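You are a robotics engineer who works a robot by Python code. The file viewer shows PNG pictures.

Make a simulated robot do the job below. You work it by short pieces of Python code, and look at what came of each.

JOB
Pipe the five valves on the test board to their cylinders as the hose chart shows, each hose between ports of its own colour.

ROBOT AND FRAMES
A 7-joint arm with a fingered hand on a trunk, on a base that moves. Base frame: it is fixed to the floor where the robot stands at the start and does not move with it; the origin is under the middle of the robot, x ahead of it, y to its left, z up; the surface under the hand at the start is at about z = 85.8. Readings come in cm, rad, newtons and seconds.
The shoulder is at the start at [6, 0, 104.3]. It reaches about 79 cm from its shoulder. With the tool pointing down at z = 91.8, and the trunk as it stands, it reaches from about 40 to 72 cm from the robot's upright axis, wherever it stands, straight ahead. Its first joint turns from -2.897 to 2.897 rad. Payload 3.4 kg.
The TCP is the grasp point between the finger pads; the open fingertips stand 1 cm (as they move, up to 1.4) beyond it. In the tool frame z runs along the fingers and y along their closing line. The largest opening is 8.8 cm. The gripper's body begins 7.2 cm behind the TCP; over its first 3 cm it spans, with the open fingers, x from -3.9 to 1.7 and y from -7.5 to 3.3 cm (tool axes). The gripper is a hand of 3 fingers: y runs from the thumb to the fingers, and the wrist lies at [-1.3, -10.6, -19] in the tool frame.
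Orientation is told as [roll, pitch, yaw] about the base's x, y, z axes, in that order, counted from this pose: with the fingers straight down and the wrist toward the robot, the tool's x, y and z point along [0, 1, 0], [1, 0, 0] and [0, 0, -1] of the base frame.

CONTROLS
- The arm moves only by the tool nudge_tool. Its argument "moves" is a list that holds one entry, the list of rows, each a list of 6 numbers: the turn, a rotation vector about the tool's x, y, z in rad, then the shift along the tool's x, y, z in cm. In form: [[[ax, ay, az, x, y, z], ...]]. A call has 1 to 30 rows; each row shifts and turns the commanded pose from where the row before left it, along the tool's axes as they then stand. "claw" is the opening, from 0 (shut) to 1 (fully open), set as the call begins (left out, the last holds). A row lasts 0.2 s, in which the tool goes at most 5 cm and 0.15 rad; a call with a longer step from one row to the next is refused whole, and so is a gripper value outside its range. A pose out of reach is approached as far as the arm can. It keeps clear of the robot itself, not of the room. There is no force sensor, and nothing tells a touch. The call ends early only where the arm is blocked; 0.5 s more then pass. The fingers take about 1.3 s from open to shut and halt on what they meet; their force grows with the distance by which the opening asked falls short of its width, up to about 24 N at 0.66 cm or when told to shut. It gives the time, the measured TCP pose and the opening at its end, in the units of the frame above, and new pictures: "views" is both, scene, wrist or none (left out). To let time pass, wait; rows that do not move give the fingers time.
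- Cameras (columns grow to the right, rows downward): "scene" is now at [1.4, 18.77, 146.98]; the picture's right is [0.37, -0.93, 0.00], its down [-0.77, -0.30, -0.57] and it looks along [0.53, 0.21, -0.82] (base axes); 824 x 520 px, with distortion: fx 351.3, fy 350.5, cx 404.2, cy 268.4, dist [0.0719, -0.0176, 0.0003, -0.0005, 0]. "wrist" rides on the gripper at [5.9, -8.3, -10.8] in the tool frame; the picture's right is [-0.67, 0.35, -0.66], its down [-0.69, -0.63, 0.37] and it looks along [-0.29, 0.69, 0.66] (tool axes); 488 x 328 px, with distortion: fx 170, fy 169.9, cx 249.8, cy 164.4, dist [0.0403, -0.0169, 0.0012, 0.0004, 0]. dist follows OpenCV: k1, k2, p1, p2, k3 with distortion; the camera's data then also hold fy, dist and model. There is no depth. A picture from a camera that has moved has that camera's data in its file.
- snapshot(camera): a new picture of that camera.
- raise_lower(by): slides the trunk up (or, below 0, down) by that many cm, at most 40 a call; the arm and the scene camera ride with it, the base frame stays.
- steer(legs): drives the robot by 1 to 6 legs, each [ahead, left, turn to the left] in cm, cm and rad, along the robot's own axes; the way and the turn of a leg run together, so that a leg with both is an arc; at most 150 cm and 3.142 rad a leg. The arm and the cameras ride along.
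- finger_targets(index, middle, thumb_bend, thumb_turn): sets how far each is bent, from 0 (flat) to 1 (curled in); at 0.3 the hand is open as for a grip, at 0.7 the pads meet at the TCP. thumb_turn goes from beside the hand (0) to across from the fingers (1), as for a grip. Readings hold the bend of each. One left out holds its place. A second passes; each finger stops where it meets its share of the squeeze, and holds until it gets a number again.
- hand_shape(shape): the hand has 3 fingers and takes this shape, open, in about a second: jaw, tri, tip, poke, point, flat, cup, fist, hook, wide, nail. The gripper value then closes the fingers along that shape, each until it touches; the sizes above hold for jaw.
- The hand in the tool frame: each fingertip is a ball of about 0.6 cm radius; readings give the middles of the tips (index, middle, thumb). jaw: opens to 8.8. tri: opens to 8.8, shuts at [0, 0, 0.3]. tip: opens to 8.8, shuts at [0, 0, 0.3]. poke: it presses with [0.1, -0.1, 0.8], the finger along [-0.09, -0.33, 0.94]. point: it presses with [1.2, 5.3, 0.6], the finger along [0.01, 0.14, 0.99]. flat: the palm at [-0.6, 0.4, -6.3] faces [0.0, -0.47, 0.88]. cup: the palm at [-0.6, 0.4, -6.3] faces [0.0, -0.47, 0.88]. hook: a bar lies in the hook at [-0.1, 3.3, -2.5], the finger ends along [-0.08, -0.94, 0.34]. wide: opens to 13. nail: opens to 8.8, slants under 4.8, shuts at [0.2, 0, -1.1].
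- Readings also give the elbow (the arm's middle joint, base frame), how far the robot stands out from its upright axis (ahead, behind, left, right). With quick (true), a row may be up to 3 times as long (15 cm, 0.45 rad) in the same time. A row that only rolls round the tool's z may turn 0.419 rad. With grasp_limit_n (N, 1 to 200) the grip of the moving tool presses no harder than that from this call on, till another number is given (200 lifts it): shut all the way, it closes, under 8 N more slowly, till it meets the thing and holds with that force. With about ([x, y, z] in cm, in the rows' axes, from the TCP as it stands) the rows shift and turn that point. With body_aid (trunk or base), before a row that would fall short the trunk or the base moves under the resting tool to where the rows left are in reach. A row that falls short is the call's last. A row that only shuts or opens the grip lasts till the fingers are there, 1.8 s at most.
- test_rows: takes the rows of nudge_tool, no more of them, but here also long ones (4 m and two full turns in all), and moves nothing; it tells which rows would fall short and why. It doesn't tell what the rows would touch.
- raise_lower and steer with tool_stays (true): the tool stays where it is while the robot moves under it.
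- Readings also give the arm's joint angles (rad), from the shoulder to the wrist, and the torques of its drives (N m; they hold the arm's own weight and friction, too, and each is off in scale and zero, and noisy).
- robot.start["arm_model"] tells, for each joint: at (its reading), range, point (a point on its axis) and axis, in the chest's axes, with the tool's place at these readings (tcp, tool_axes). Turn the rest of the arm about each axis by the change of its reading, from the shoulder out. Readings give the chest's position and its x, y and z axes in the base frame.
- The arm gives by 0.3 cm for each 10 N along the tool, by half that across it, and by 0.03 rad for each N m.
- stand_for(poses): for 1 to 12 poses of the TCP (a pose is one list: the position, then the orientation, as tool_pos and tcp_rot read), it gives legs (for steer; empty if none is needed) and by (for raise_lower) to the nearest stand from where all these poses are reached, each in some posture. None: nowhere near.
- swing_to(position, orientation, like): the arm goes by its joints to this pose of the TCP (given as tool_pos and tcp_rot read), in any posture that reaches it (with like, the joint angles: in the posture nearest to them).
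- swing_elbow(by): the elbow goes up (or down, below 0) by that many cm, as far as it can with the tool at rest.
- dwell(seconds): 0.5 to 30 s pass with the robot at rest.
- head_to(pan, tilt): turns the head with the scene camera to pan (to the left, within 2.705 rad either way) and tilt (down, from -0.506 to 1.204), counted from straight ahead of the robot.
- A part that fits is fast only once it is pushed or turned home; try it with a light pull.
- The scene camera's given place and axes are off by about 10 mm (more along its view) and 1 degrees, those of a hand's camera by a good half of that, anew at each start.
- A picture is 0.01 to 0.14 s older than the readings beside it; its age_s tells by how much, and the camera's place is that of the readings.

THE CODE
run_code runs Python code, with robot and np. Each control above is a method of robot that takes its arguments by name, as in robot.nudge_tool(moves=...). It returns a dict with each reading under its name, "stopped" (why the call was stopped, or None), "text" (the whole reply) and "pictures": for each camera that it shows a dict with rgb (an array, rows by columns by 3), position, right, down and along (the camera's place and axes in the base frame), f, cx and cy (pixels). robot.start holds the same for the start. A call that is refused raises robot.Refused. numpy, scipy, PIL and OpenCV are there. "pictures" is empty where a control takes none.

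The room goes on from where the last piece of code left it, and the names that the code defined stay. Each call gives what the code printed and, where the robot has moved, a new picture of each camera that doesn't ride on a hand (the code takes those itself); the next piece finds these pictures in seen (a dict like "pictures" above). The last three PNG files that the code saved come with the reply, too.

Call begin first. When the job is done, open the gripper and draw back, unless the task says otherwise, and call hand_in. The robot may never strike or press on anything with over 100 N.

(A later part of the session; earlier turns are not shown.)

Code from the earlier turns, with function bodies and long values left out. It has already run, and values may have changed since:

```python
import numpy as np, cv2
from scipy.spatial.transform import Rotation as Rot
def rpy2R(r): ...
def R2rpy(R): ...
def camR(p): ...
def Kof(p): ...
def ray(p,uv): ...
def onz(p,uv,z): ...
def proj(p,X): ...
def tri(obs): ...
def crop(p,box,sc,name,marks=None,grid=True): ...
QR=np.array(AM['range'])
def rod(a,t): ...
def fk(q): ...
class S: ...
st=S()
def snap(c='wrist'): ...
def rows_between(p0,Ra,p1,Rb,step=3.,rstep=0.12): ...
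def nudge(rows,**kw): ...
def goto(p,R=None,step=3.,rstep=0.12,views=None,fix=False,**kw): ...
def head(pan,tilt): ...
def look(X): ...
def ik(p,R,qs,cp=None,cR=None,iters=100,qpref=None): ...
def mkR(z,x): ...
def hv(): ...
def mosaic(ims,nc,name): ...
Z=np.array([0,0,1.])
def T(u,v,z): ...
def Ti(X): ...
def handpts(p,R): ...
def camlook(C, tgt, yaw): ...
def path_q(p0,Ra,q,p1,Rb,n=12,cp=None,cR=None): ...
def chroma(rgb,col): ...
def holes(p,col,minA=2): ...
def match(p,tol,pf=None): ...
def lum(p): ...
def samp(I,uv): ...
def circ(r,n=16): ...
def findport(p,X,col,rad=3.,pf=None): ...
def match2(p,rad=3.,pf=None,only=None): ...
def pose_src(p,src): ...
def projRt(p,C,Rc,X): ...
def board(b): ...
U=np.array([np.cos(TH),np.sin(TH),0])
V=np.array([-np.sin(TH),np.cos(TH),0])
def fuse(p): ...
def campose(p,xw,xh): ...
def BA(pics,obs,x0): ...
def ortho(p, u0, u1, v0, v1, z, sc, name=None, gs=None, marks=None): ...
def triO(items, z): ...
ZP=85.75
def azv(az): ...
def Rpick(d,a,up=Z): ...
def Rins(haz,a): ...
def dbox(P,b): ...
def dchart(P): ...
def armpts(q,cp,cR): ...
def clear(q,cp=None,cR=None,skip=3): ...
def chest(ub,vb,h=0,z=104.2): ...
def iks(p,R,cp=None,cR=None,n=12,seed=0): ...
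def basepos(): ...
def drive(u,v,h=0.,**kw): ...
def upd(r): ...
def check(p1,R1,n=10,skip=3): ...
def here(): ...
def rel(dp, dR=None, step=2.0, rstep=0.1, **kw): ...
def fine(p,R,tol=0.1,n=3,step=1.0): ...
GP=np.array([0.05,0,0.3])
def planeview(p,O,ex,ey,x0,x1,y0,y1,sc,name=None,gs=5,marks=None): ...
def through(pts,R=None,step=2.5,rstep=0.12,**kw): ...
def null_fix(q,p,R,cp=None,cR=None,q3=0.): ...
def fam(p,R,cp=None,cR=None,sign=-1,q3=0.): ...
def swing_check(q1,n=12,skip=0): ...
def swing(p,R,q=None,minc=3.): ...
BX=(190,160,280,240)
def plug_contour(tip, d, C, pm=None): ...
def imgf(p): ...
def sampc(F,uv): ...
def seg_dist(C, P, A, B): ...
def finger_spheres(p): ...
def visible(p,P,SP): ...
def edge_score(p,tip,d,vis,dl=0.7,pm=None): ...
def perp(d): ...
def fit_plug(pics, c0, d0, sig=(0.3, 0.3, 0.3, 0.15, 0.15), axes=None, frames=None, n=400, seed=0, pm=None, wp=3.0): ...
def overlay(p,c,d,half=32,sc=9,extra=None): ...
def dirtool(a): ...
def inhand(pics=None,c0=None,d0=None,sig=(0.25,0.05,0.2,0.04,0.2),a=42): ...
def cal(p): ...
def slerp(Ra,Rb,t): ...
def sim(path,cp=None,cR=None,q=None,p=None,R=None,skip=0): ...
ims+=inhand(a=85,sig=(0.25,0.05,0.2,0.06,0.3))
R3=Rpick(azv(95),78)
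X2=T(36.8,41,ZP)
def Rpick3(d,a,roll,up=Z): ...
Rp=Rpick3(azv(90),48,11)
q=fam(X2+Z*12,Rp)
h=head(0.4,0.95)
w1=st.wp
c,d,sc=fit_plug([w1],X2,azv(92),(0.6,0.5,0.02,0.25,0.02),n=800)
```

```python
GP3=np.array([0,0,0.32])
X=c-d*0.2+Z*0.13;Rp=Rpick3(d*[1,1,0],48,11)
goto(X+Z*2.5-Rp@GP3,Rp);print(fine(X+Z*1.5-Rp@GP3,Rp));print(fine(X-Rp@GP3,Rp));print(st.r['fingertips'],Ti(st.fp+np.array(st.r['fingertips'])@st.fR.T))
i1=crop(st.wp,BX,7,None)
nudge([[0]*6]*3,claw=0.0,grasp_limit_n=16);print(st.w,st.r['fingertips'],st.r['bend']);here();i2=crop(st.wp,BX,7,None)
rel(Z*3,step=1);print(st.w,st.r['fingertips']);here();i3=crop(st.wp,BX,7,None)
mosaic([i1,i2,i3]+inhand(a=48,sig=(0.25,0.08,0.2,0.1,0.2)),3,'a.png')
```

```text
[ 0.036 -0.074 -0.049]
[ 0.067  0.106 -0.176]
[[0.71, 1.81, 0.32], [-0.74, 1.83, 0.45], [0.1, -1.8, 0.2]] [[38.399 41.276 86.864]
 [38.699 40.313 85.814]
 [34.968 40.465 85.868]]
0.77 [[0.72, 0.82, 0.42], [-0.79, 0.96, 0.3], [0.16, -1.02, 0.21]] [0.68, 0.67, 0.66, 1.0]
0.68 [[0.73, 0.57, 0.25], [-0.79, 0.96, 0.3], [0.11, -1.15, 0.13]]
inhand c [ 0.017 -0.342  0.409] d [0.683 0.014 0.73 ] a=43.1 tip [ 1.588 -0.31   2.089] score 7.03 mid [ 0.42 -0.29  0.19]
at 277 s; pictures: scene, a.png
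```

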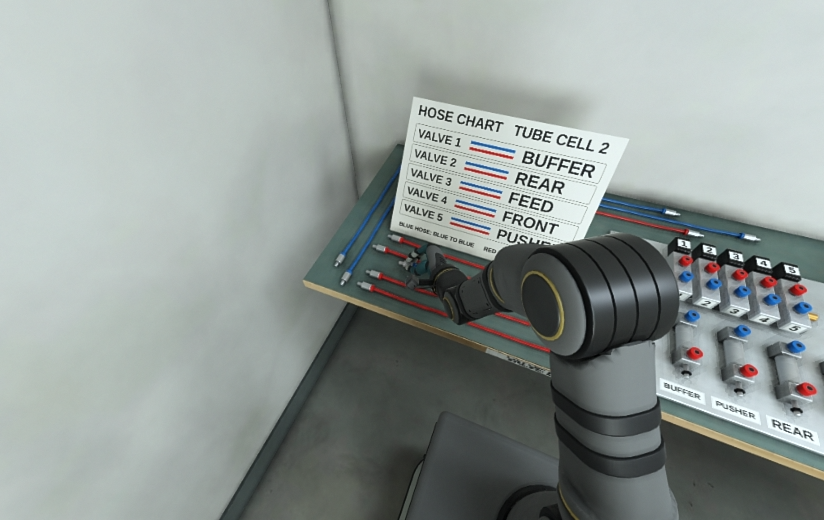

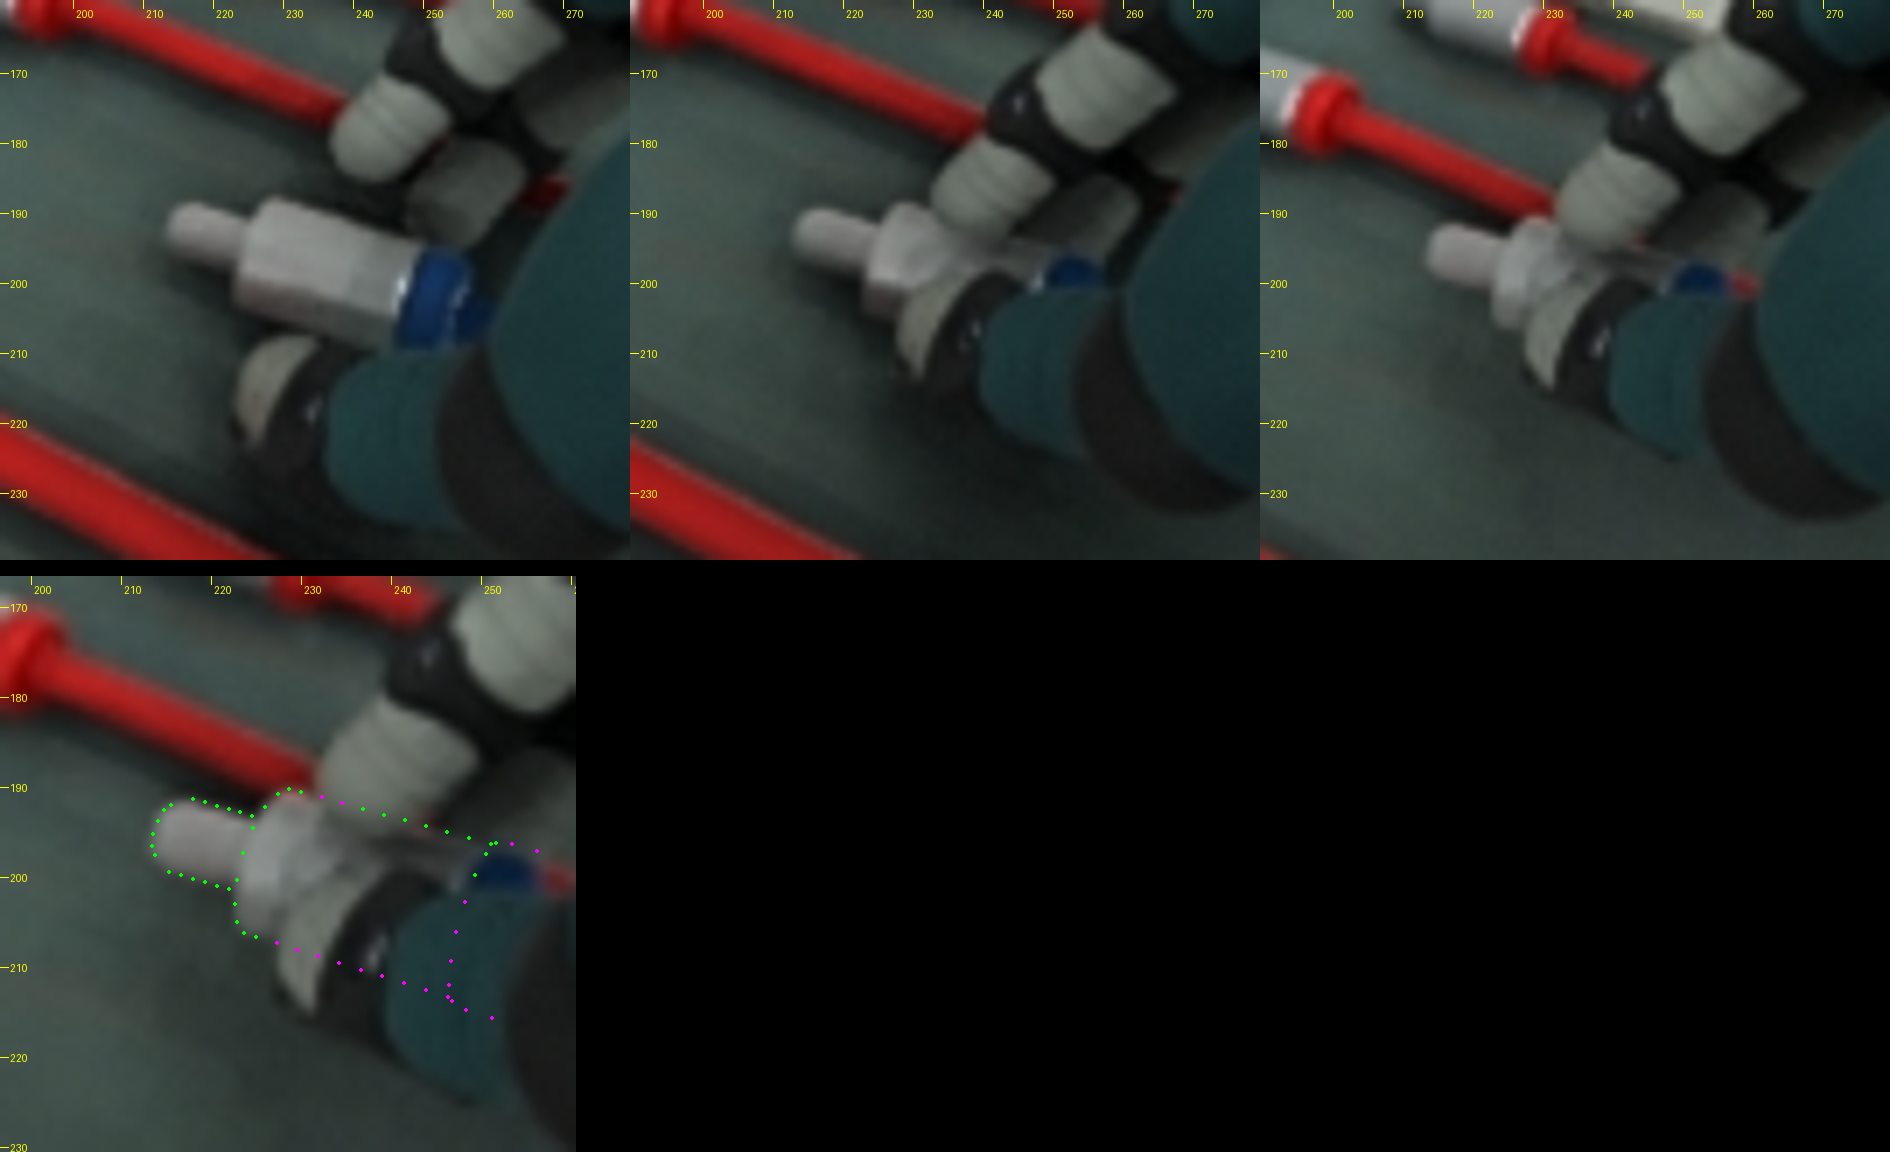

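```python
def inhand(pics=None,c0=None,d0=None,sig=(0.2,0.08,0.2,0.08,0.15),a=None,n=400):
    pics=pics or [st.wp];t=np.array(st.r['fingertips']);mid=np.array([0,(t[0][1]*0.4+t[1][1]*0.6+t[2][1])/2-0.1,0.4])
    if c0 is None: c0=mid
    if d0 is None: d0=st.pd if a is None else dirtool(a)
    ay=np.array([0,1.,0]);ay=ay-d0*(ay@d0);ay/=np.linalg.norm(ay)
    fr=[p.get('fz',(st.fp,st.fR)) for p in pics]
    c,d,sc=fit_plug(pics,c0,d0,sig,(ay,np.cross(d0,ay)),fr,n=n)
    st.pc,st.pd=c,d
    print('inhand c',c,'d',d,'a=%.1f'%np.degrees(np.arctan2(d[0],d[2])),'tip',c+2.3*d,'score %.2f'%sc,'tips',t.tolist())
    return [overlay(p,f[0]+f[1]@c,f[1]@d,*((32,9) if p['cam']=='wrist' else (18,16))) for p,f in zip(pics,fr)]
Ri=Rins(170,44)
path=[(T(37,38,96),slerp(Rp,Ri,0.05)),(T(37,33,104),slerp(Rp,Ri,0.25)),(T(37,26,110),slerp(Rp,Ri,0.5))]
sim(path);through(path,step=2,rstep=0.1);print(st.q)
here();ims=inhand();h=head(0.2,0.85);ims.append(crop(h,(280,130,620,410),2.06,None));mosaic(ims,2,'a.png')
```

```text
[37. 38. 96.] [-0.52  0.34  0.06  2.19 -0.28 -0.47  0.91] 0.0 (3.6, 'table', 0)
[ 37.  33. 104.] [-0.33  0.03  0.13  2.21 -1.09 -0.26  1.32] 0.01 (11.1, 'table', 0)
[ 37.  26. 110.] [-0.23 -0.18  0.07  2.17 -2.02 -0.41  1.75] 0.01 (16.9, 'chart', 1)
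[-0.19  -0.178  0.103  2.166 -2.012 -0.421  1.754]
inhand c [ 0.317 -0.077  0.784] d [0.75  0.016 0.661] a=48.6 tip [ 2.043 -0.041  2.304] score 5.71 tips [[0.76, 0.08, 0.32], [-0.74, -0.49, -0.12], [0.14, 0.38, -0.06]]
at 282 s; pictures: scene, a.png
```

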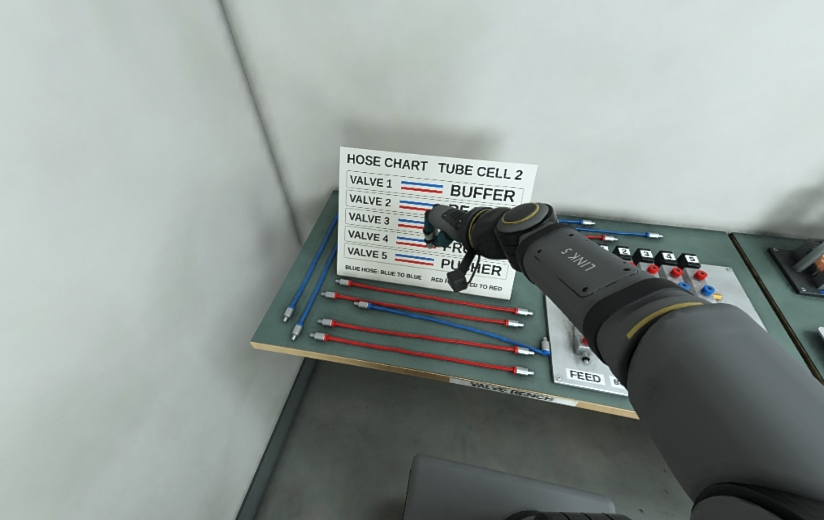

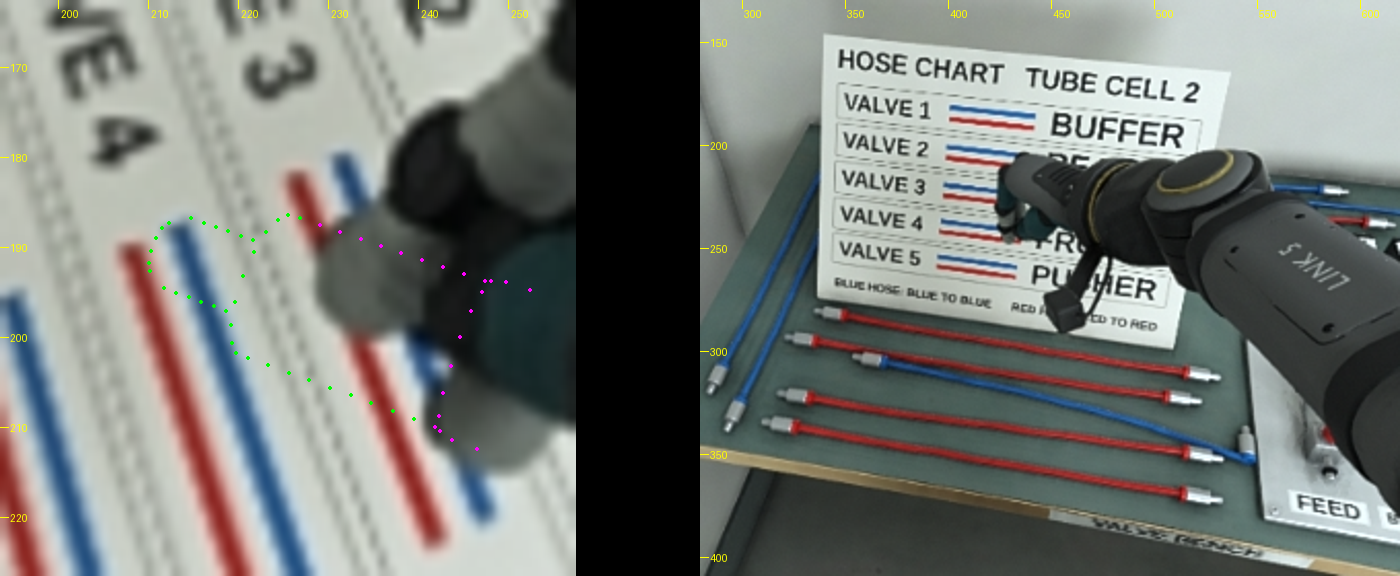

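```python
upd(robot.hand_shape(shape='tip'));nudge([[0]*6],claw=0.27)
hc=cal(h);c,d,sc=fit_plug([hc],T(38.3,41,ZP),azv(90),(0.6,0.6,0.02,0.25,0.02),n=800);print(Ti(c),Ti(d),sc)
Rp=Rpick(d*[1,1,0],45)
path=[(T(37,33,102),slerp(st.R,Rp,0.5)),(c+Z*5-d*5,Rp)];sim(path);through(path);here();print(st.q)
c,d,sc=fit_plug([st.wp],c,d,(0.4,0.4,0.02,0.15,0.02),n=500);print(Ti(c),Ti(d),sc)
mosaic([overlay(st.wp,c,d),ortho(st.wp,31,43,35,47,ZP,48)],2,'a.png')
```

```text
[38.992 41.088 85.751] [ 0.056  0.998 -0.012] 8.001337556028297
[ 37.  33. 102.] [-0.32  0.08  0.16  2.2  -1.01 -0.22  1.34] 0.01 (15.0, 'chart', 1)
[38.7 36.1 90.8] [-0.44  0.5   0.08  2.13 -0.29 -0.46  1.16] 0.0 (4.6, 'table', 0)
[-0.482  0.497  0.042  2.14  -0.293 -0.475  1.176]
[38.939 41.088 85.747] [ 0.06   0.998 -0.014] 7.815330444831305
at 288 s; pictures: scene, a.png
```

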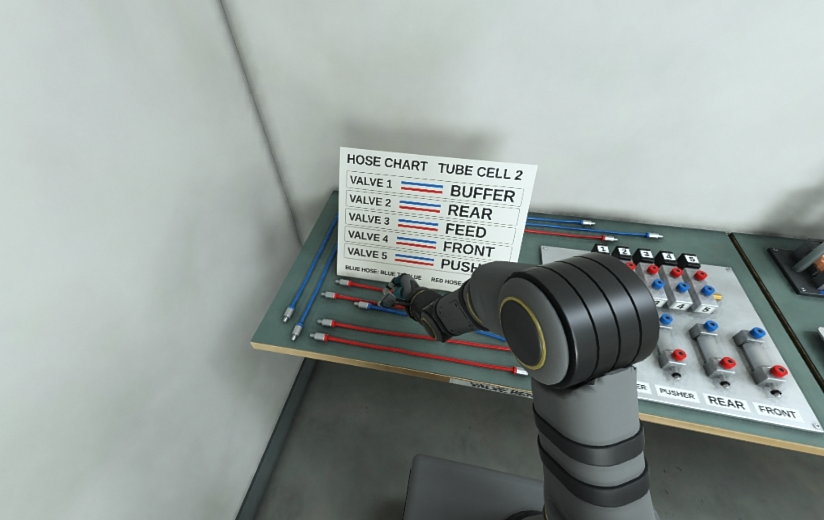

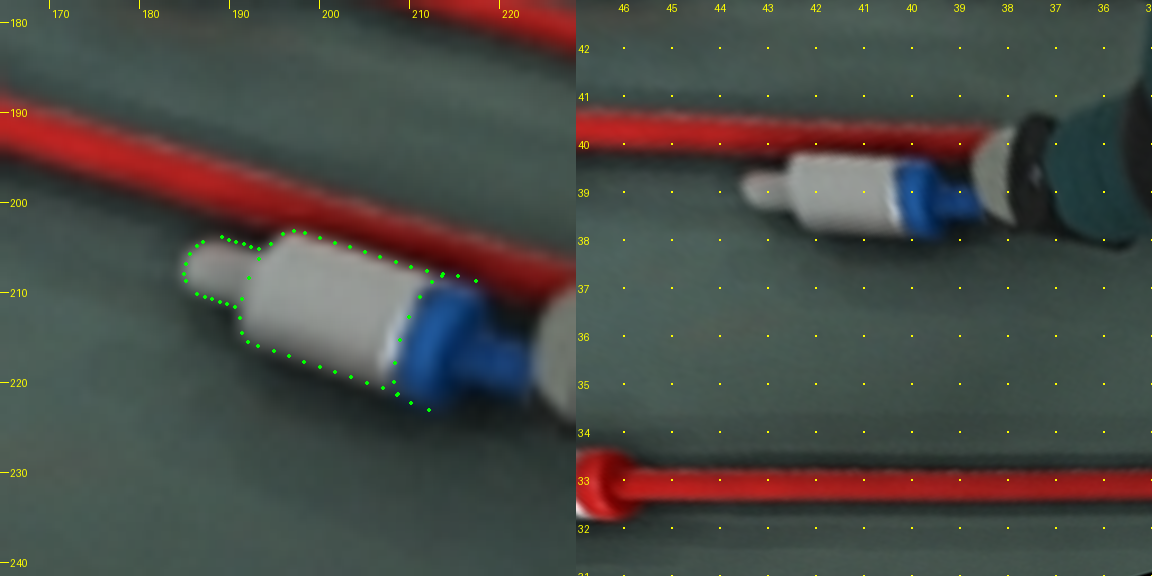

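```python
def tipgo(i,X,R,**kw):
    t=np.array(st.r['fingertips'][i]);return goto(X-R@t,R,**kw)
tipgo(0,T(40.7,41.1,89),Rp);tipgo(0,T(40.7,41.1,86.55),Rp,step=1)
t=np.array(st.r['fingertips'][0])
through([T(39.5,41.1,86.5)-Rp@t,T(38.9,41.1,86.05)-Rp@t,T(38.1,41.1,86.0)-Rp@t],Rp,step=0.3)
rel(U*0.4+Z*4);goto(T(36.8,41,ZP)+Z*5-V*5,Rp);here()
c,d,sc=fit_plug([st.wp],T(36.8,41,ZP),V,(0.5,0.6,0.02,0.25,0.02),n=800);print(Ti(c),Ti(d),sc)
mosaic([overlay(st.wp,c,d),ortho(st.wp,31,43,35,47,ZP,48)],2,'a.png')
```

```text
[36.567 40.903 85.746] [-0.105  0.995 -0.002] 7.0039296978869325
at 294 s; pictures: scene, a.png
```

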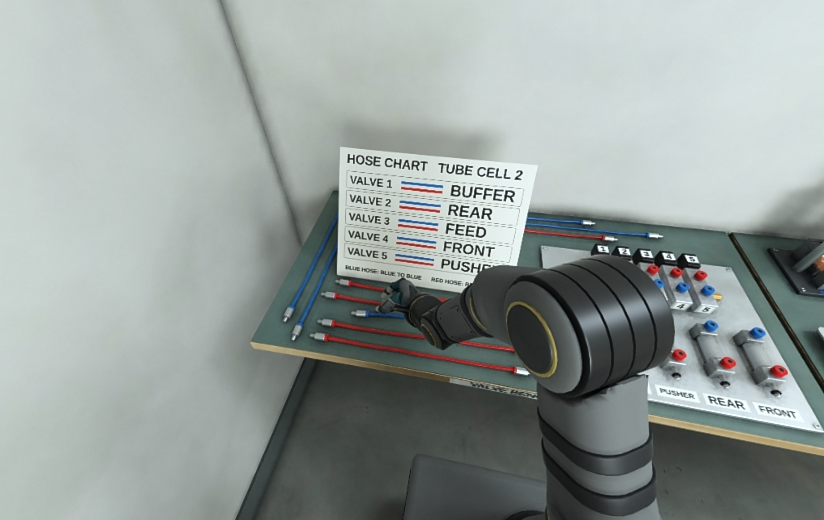

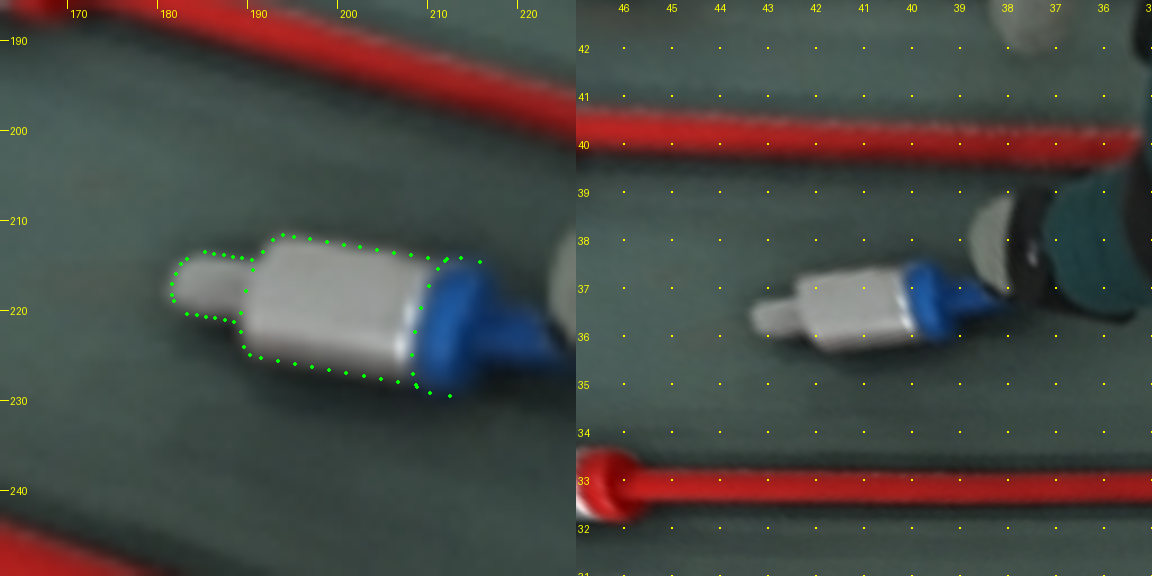

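```python
def inhand(pics=None,c0=None,d0=None,sig=(0.2,0.06,0.15,0.07,0.17),a=None,n=400,quiet=False):
    pics=pics or [st.wp];t=np.array(st.r['fingertips']);mid=(t[0]+t[2])/2+[-0.1,0,0]
    if c0 is None: c0=mid
    if d0 is None: d0=st.pd if a is None else dirtool(a)
    ay=np.array([0,1.,0]);ay=ay-d0*(ay@d0);ay/=np.linalg.norm(ay)
    fr=[p.get('fz',(st.fp,st.fR)) for p in pics]
    c,d,sc=fit_plug(pics,c0,d0,sig,(ay,np.cross(d0,ay)),fr,n=n)
    st.pc,st.pd=c,d
    print('t%.0f c'%st.r['time_s'],c.round(2),'a=%.1f dy=%.2f'%(np.degrees(np.arctan2(d[0],d[2])),d[1]),'tip',(c+2.3*d).round(2),'sc %.1f'%sc,'ix',t[0],'th',t[2])
    return [overlay(p,f[0]+f[1]@c,f[1]@d,*((28,8) if p['cam']=='wrist' else (16,14))) for p,f in zip(pics,fr)]
def pinch(c,d,a,force=10,back=0.1,dz=-0.05):
    Rp=Rpick(d,a);X=c-d*back+Z*dz
    goto(X+Z*2.5-Rp@GP,Rp);fine(X+Z*1.3-Rp@GP,Rp,tol=0.12,n=2);e=fine(X-Rp@GP,Rp,n=2);print('pinch err',e,st.q)
    nudge([[0]*6]*2,claw=0.0,grasp_limit_n=force);st.pd=dirtool(a);return Rp
Rp=pinch(c,d*[1,1,0],40)
rel(Z*2,step=1);snaps=[]
def rec(): here();snaps.append((st.wp,st.r))
rec()
nudge([[0]*6]*3,claw=0.0,grasp_limit_n=200);rec()
upd(robot.dwell(seconds=3));rec()
rel(Z*6,step=2);rec()
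upd(robot.dwell(seconds=3));rec()
def replay(snaps,**kw):
    ims=[];keep=st.r
    for w,r in snaps: st.r=r;ims+=inhand([w],**kw)
    st.r=keep;mosaic(ims,4,'a.png')
replay(snaps)
```

```text
pinch err [-0.016 -0.019 -0.072] [-0.447  0.73   0.117  2.03  -0.459 -0.648  1.218]
t301 c [ 0.15 -0.11  0.61] a=42.3 dy=-0.04 tip [ 1.7  -0.2   2.31] sc 7.2 ix [-0.03  0.98  0.36] th [ 0.01 -1.19  0.38]
t302 c [ 0.2  -0.11  0.57] a=42.7 dy=-0.04 tip [ 1.76 -0.21  2.26] sc 7.2 ix [0.1  0.94 0.39] th [ 0.13 -1.13  0.22]
t305 c [ 0.27 -0.1   0.56] a=43.0 dy=-0.01 tip [ 1.84 -0.11  2.24] sc 7.3 ix [0.1  0.94 0.39] th [ 0.27 -1.07  0.25]
t306 c [ 0.28 -0.09  0.57] a=44.2 dy=0.01 tip [ 1.89 -0.05  2.22] sc 6.8 ix [0.1  0.94 0.39] th [ 0.27 -1.07  0.25]
t309 c [ 0.19 -0.05  0.6 ] a=44.5 dy=0.01 tip [ 1.81 -0.02  2.24] sc 6.9 ix [0.01 1.03 0.34] th [ 0.27 -1.07  0.25]
at 309 s; pictures: scene, a.png
```

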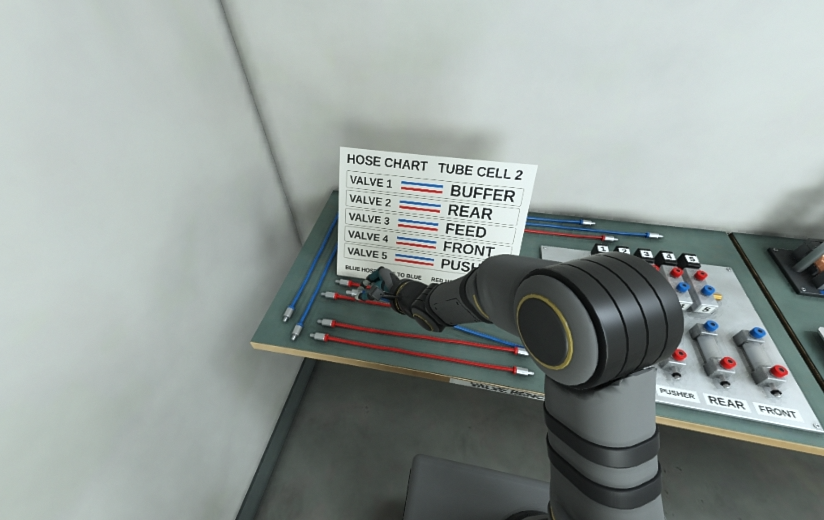

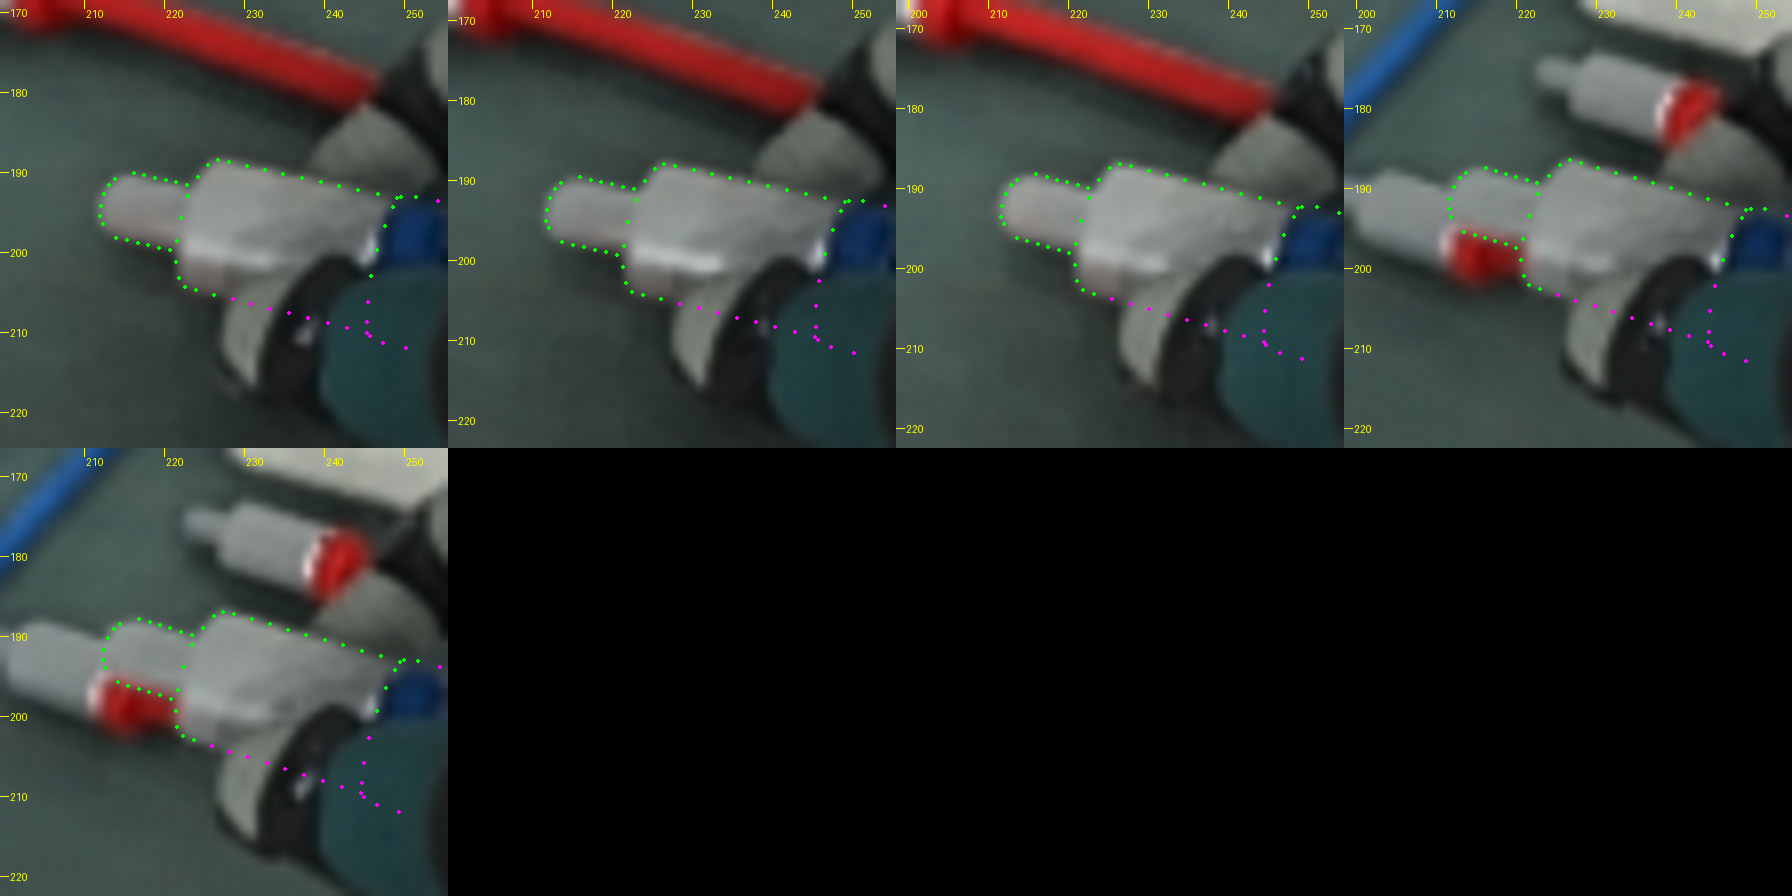

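```python
Rs=st.R.copy();Ri=Rins(170,44);snaps=[];hs=[]
path=[(T(36.6,39,95),slerp(Rs,Ri,0.25)),(T(36.6,36,96),slerp(Rs,Ri,0.5)),(T(36.6,33,96),slerp(Rs,Ri,0.75)),(T(36.6,30,96),Ri)]
sim(path)
for p_,R_ in path:
    goto(p_,R_,step=2,rstep=0.1);rec();hs.append(snap('scene'))
    t=np.array(st.r['fingertips'])
    if t[0][1]-t[2][1]<1.5: print('LOST');break
replay(snaps);mosaic([crop(h,(340,170,620,390),3,None) for h in hs],2,'b.png')
```

```text
[36.6 39.  95. ] [-0.44  0.38  0.13  2.08 -0.74 -0.33  1.09] 0.0 (7.5, 'table', 0)
[36.6 36.  96. ] [-0.54  0.27  0.03  2.12 -0.84 -0.25  0.74] 0.0 (8.9, 'table', 0)
[36.6 33.  96. ] [-0.76  0.2  -0.2   2.21 -0.66 -0.24  0.11] 0.01 (9.7, 'table', 0)
[36.6 30.  96. ] [-1.02  0.16 -0.46  2.32 -0.37 -0.31 -0.65] 0.01 (9.7, 'table', 0)
goto err [0.125 0.175 0.24 ] [0.003 0.002 0.005]
t311 c [ 0.18 -0.01  0.66] a=48.3 dy=-0.01 tip [ 1.89 -0.03  2.19] sc 6.9 ix [0.01 1.03 0.34] th [ 0.1  -1.03  0.37]
t312 c [ 0.23 -0.05  0.61] a=47.0 dy=0.01 tip [ 1.91 -0.02  2.18] sc 6.4 ix [0.01 1.03 0.34] th [ 0.1  -1.03  0.37]
t314 c [ 0.15 -0.03  0.62] a=47.1 dy=0.05 tip [1.84 0.08 2.19] sc 6.5 ix [0.01 1.03 0.34] th [ 0.1  -1.03  0.37]
t316 c [ 0.11 -0.09  0.61] a=44.6 dy=0.04 tip [1.72 0.01 2.25] sc 7.4 ix [0.01 1.03 0.34] th [-0.02 -1.14  0.29]
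at 316 s; pictures: scene, a.png, b.png
```

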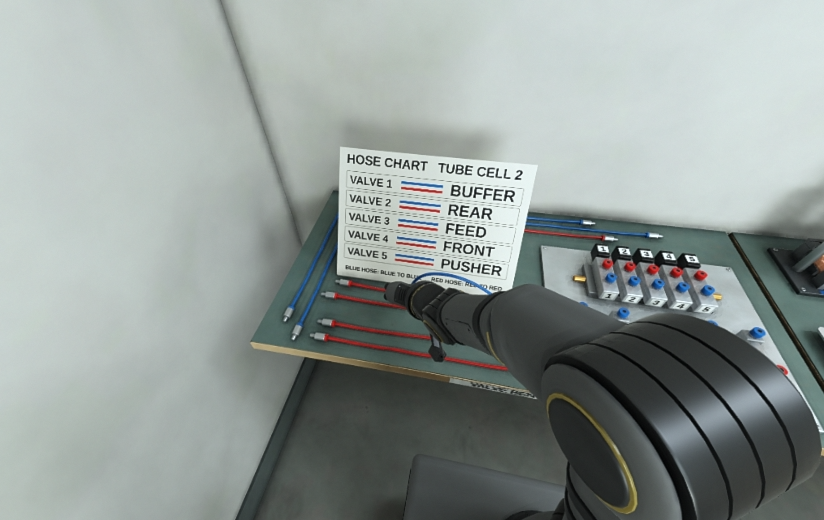

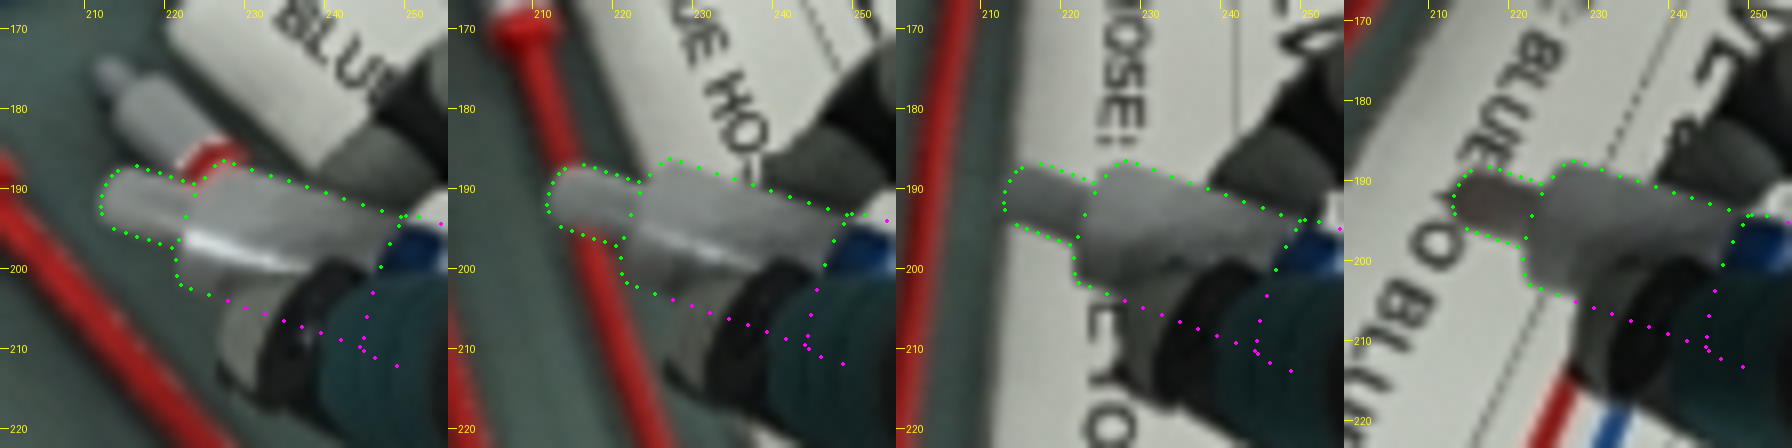

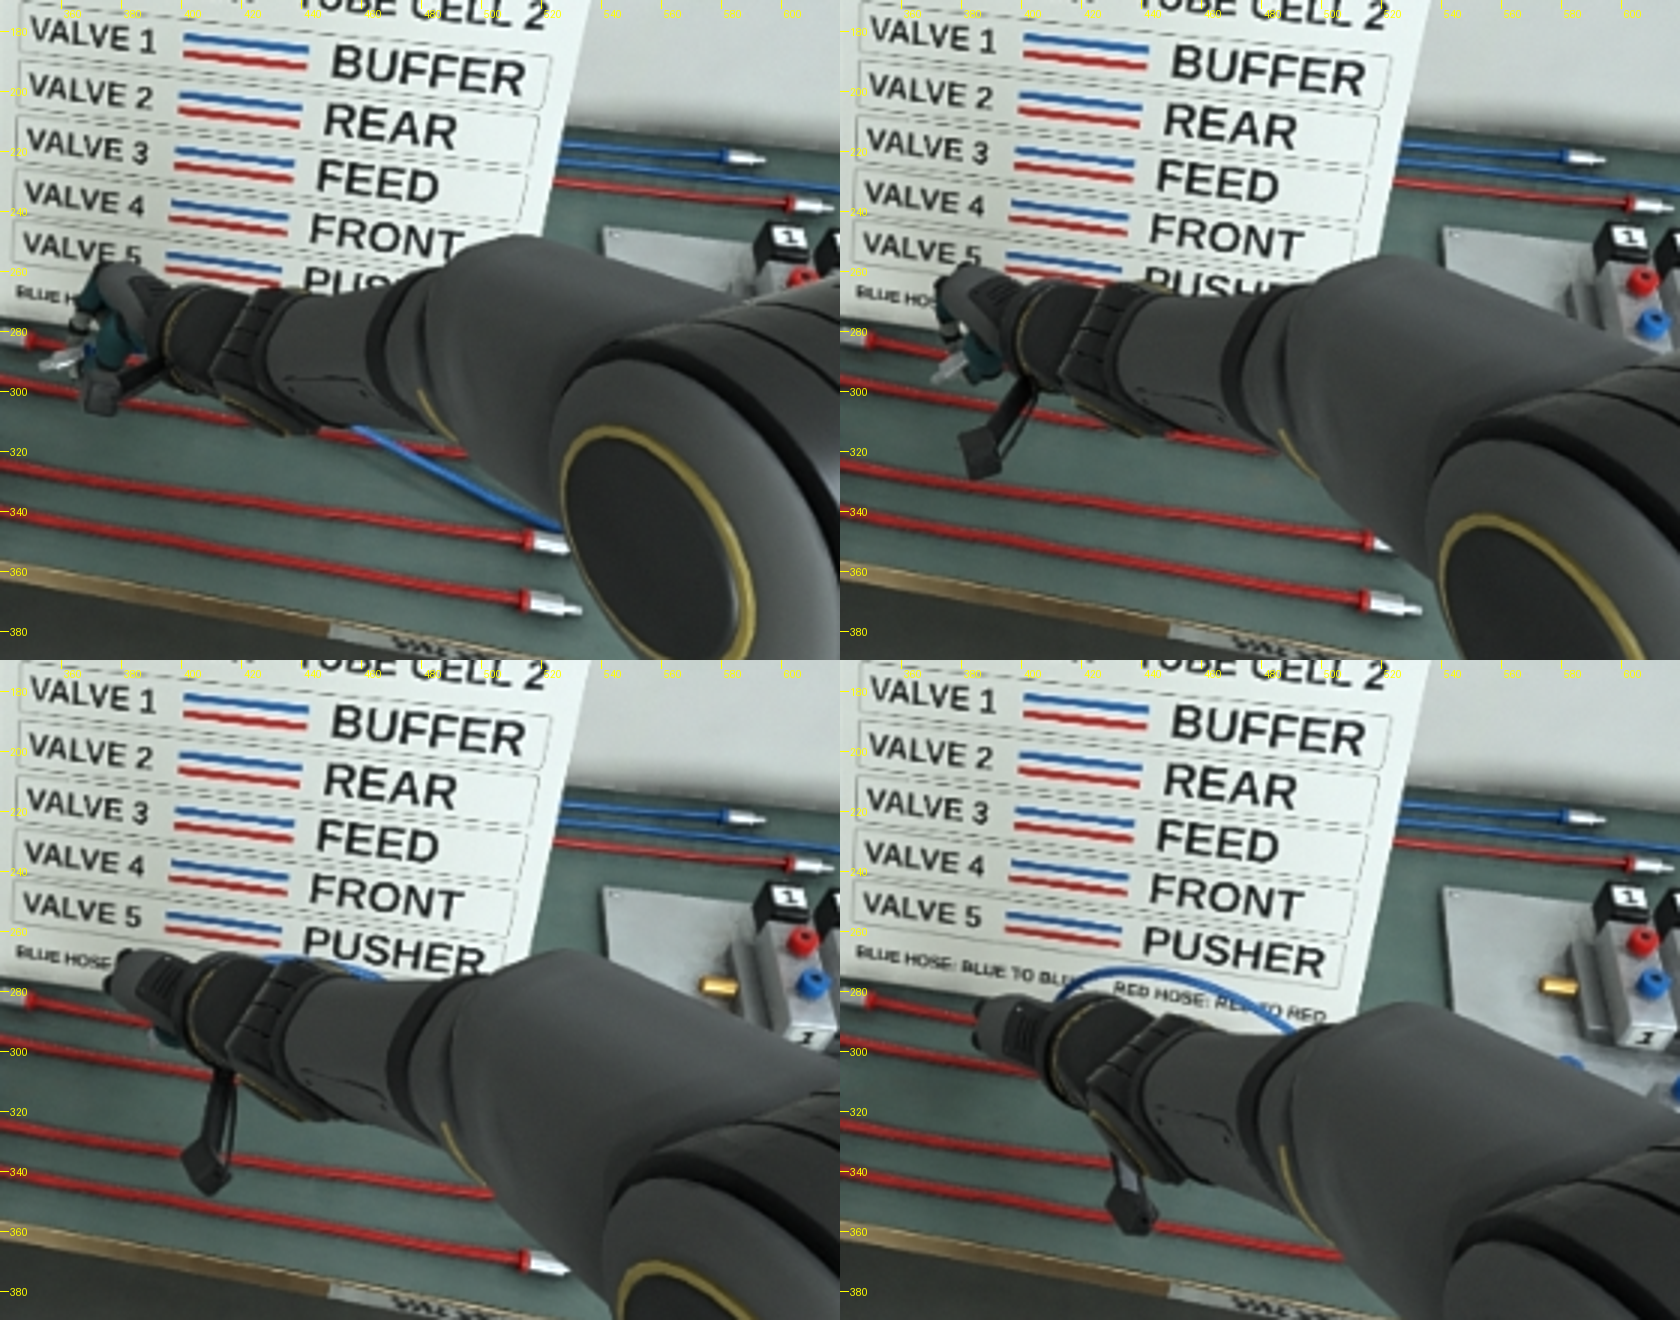

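```python
def Rplug(haz,lean=0.,laz=0.,pd=None):
    # tool orientation that puts the in-hand plug nose-down, collar leaning by `lean` deg toward azimuth laz
    pd=st.pd if pd is None else pd
    a=np.degrees(np.arctan2(pd[0],pd[2]));R=Rins(haz,a)
    dw=R@pd;ax=np.cross(dw,-Z);R=Rot.from_rotvec(ax).as_matrix()@R
    return Rot.from_rotvec(np.cross(Z,azv(laz))*np.radians(lean)).as_matrix()@R
drive(-10,-6,tool_stays=True);print(st.q,Ti(st.p))
st.pd=dirtool(45)
path=[(T(37,24,104),Rplug(165)),(T(38,18,113),Rplug(150,8,230)),(T(40,8,114),Rplug(125,12,200)),(T(42,-2,114),Rplug(110,12,190))]
sim(path)
```

```text
base [-9.749 -5.899 -0.001]
[-1.201  0.463 -0.456  1.923 -0.054 -0.154 -0.724] [36.791 30.228 95.83 ]
[ 37.  24. 104.] [-1.56  0.21 -0.9   2.03 -0.02  0.02 -0.81] 0.01 (11.0, 'table', 0)
[ 38.  18. 113.] [-2.45  0.32 -1.93  2.04  0.04  0.15 -0.65] 0.01 (17.2, 'chart', 0)
[ 40.   8. 114.] [-2.16  0.65 -1.9   2.07  0.15  0.23 -0.41] 0.0 (19.3, 'chart', 0)
[ 42.  -2. 114.] [-1.9   0.67 -1.88  2.04  0.15  0.27 -0.36] 0.0 (18.8, 'chart', 1)
at 319 s; pictures: scene
```

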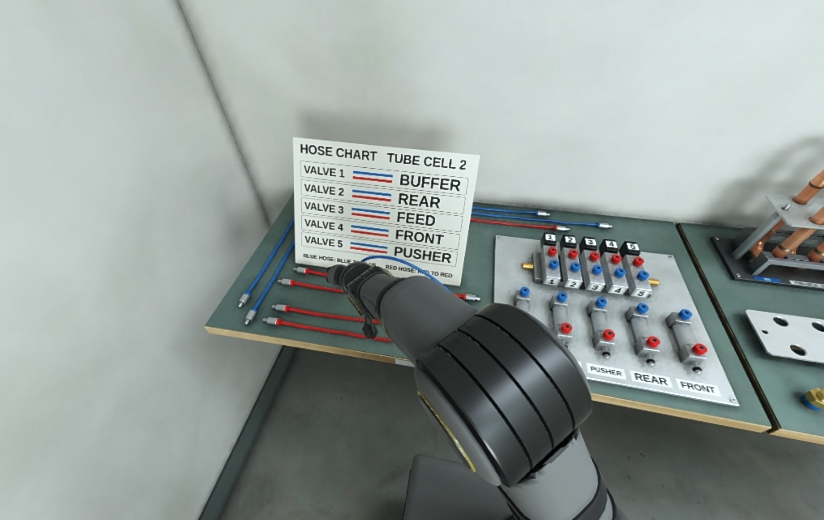

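```python
def ik_near(p,R,q,cp=None,cR=None,q3=0.):
    cands=[]
    for qs in [q,q+np.array([0,0,0,0,np.pi,-2*q[5],-np.pi]),q+np.array([0,0,0,0,-np.pi,-2*q[5],np.pi]),q+np.array([0,0,0,0,-np.pi,-2*q[5],-np.pi]),q+np.array([0,0,0,0,np.pi,-2*q[5],np.pi]),q*[1,1,1,1,1,-1,1],q+[0,0,0,0,-1,0.3,1],q+[0,0,0,0,1,0.3,-1]]:
        qs=np.clip(qs,QR[:,0]+.05,QR[:,1]-.05);x,e=ik(p,R,qs,cp,cR,60)
        if e<0.05:
            x=null_fix(x,p,R,cp,cR,q3);cands.append(x)
    if not cands: return None
    return min(cands,key=lambda x:np.linalg.norm((x-q)*[1,1,1,1,.6,1,.6])+abs(x[2]-q3))
def plan(path,q=None,cp=None,cR=None,q3=0.,skip=0,show=True):
    cp=st.cp if cp is None else cp; cR=st.cR if cR is None else cR
    q=st.q if q is None else q;out=[]
    for p1,R1 in path:
        q1=ik_near(p1,R1,q,cp,cR,q3)
        if q1 is None: print('no ik',Ti(p1));return None
        pa,Ra=fk(q)[:2];pb,Rb=fk(q1)[:2];dev=0;dr=0;cl=[]
        for t in np.linspace(0,1,7):
            x=q+t*(q1-q);pp,RR=fk(x)[:2];dev=max(dev,np.linalg.norm(pp-(pa+t*(pb-pa))));dr=max(dr,Rot.from_matrix(RR.T@slerp(Ra,Rb,t)).magnitude());cl.append(clear(x,cp,cR,skip))
        if show: print(Ti(p1).round(1),q1.round(2),'dev %.1f %.2f'%(dev,dr),min(cl))
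        out.append((p1,R1,q1));q=q1
    return out
def run(pl):
    for p1,R1,q1 in pl:
        upd(robot.swing_to(position=[float(v) for v in p1],orientation=[float(v) for v in R2rpy(R1)],like=[float(v) for v in q1]))
        if np.abs(st.q-q1).max()>0.4: print('posture differs',st.q,q1)
pl=plan(path)
cp,cR=chest(-8,-24,0,107.4)
plan([(T(44,-21.4,114),Rplug(110,10,190)),(T(44,-21.4,100),Rplug(110)),(T(44,-21.4,92),Rplug(110))],pl[-1][2],cp,cR);
```

```text
[ 37.  24. 104.] [-0.78  0.13 -0.07  2.03 -1.46  0.13  0.53] dev 2.2 0.11 (9.8, 'table', 0)
[ 38.  18. 113.] [-0.68 -0.09 -0.01  2.04 -1.17  0.32  0.37] dev 0.6 0.01 (16.6, 'chart', 0)
[ 40.   8. 114.] [-0.59 -0.11  0.    2.07 -1.39  0.62  0.74] dev 0.4 0.02 (19.3, 'chart', 0)
[ 42.  -2. 114.] [-0.39 -0.09 -0.01  2.04 -1.37  0.66  0.75] dev 0.3 0.00 (18.6, 'chart', 1)
[ 44.  -21.4 114. ] [-0.34 -0.09 -0.    2.03 -1.29  0.64  0.65] dev 0.0 0.00 (21.1, 'valves', 0)
[ 44.  -21.4 100. ] [-0.33  0.18  0.    2.12 -1.55  0.58  0.98] dev 0.6 0.01 (7.9, 'valves', 0)
[ 44.  -21.4  92. ] [-0.33  0.4  -0.    2.15 -1.91  0.62  1.42] dev 0.2 0.01 (0.4, 'cyl', 0)
at 319 s; pictures: none, as the robot has not moved
```

```python
snaps=[]
for it in pl:
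    run([it]);rec()
replay(snaps)
h=head(0.0,1.1);crop(st.wp,(0,0,488,328),2.5,'b.png')
```

```text
Traceback (most recent call last):
  File "code56", line 4, in <module>
    run([it]);rec()
    ~~~^^^^^^
  File "code55", line 24, in run
    upd(robot.swing_to(position=[float(v) for v in p1],orientation=[float(v) for v in R2rpy(R1)],like=[float(v) for v in q1]))
        ~~~~~~~~~~~~~~^^^^^^^^^^^^^^^^^^^^^^^^^^^^^^^^^^^^^^^^^^^^^^^^^^^^^^^^^^^^^^^^^^^^^^^^^^^^^^^^^^^^^^^^^^^^^^^^^^^^^^^
Refused: it found no way there; nothing moved
at 319 s; pictures: scene
```

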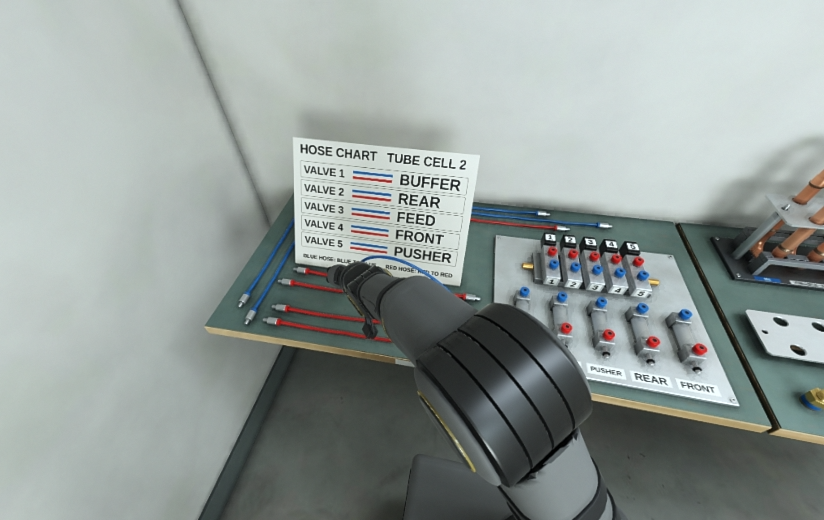

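```python
goto(T(37,25,104),Rplug(168),step=2.5);print(st.q)
pl=plan(path[1:]);snaps=[]
try:
    for it in pl:
        run([it]);rec()
except robot.Refused as e: print('refused',e);rec()
replay(snaps)
h=head(0.0,1.1);crop(st.wp,(0,0,488,328),2.5,'b.png')
```

```text
[-1.264  0.175 -0.585  2.004 -0.117  0.026 -0.789]
[ 38.  18. 113.] [-0.7  -0.09 -0.03  2.04 -1.18  0.32  0.37] dev 2.0 0.10 (16.6, 'chart', 0)
[ 40.   8. 114.] [-0.59 -0.11 -0.    2.07 -1.39  0.63  0.75] dev 0.4 0.02 (19.3, 'chart', 0)
[ 42.  -2. 114.] [-0.39 -0.09 -0.01  2.04 -1.37  0.66  0.75] dev 0.3 0.00 (18.6, 'chart', 1)
refused it found no way there; nothing moved
t321 c [ 0.27 -0.07  0.64] a=47.1 dy=0.04 tip [1.95 0.01 2.2 ] sc 7.0 ix [0.22 0.98 0.42] th [ 0.19 -1.07  0.29]
at 322 s; pictures: scene, a.png, b.png
```

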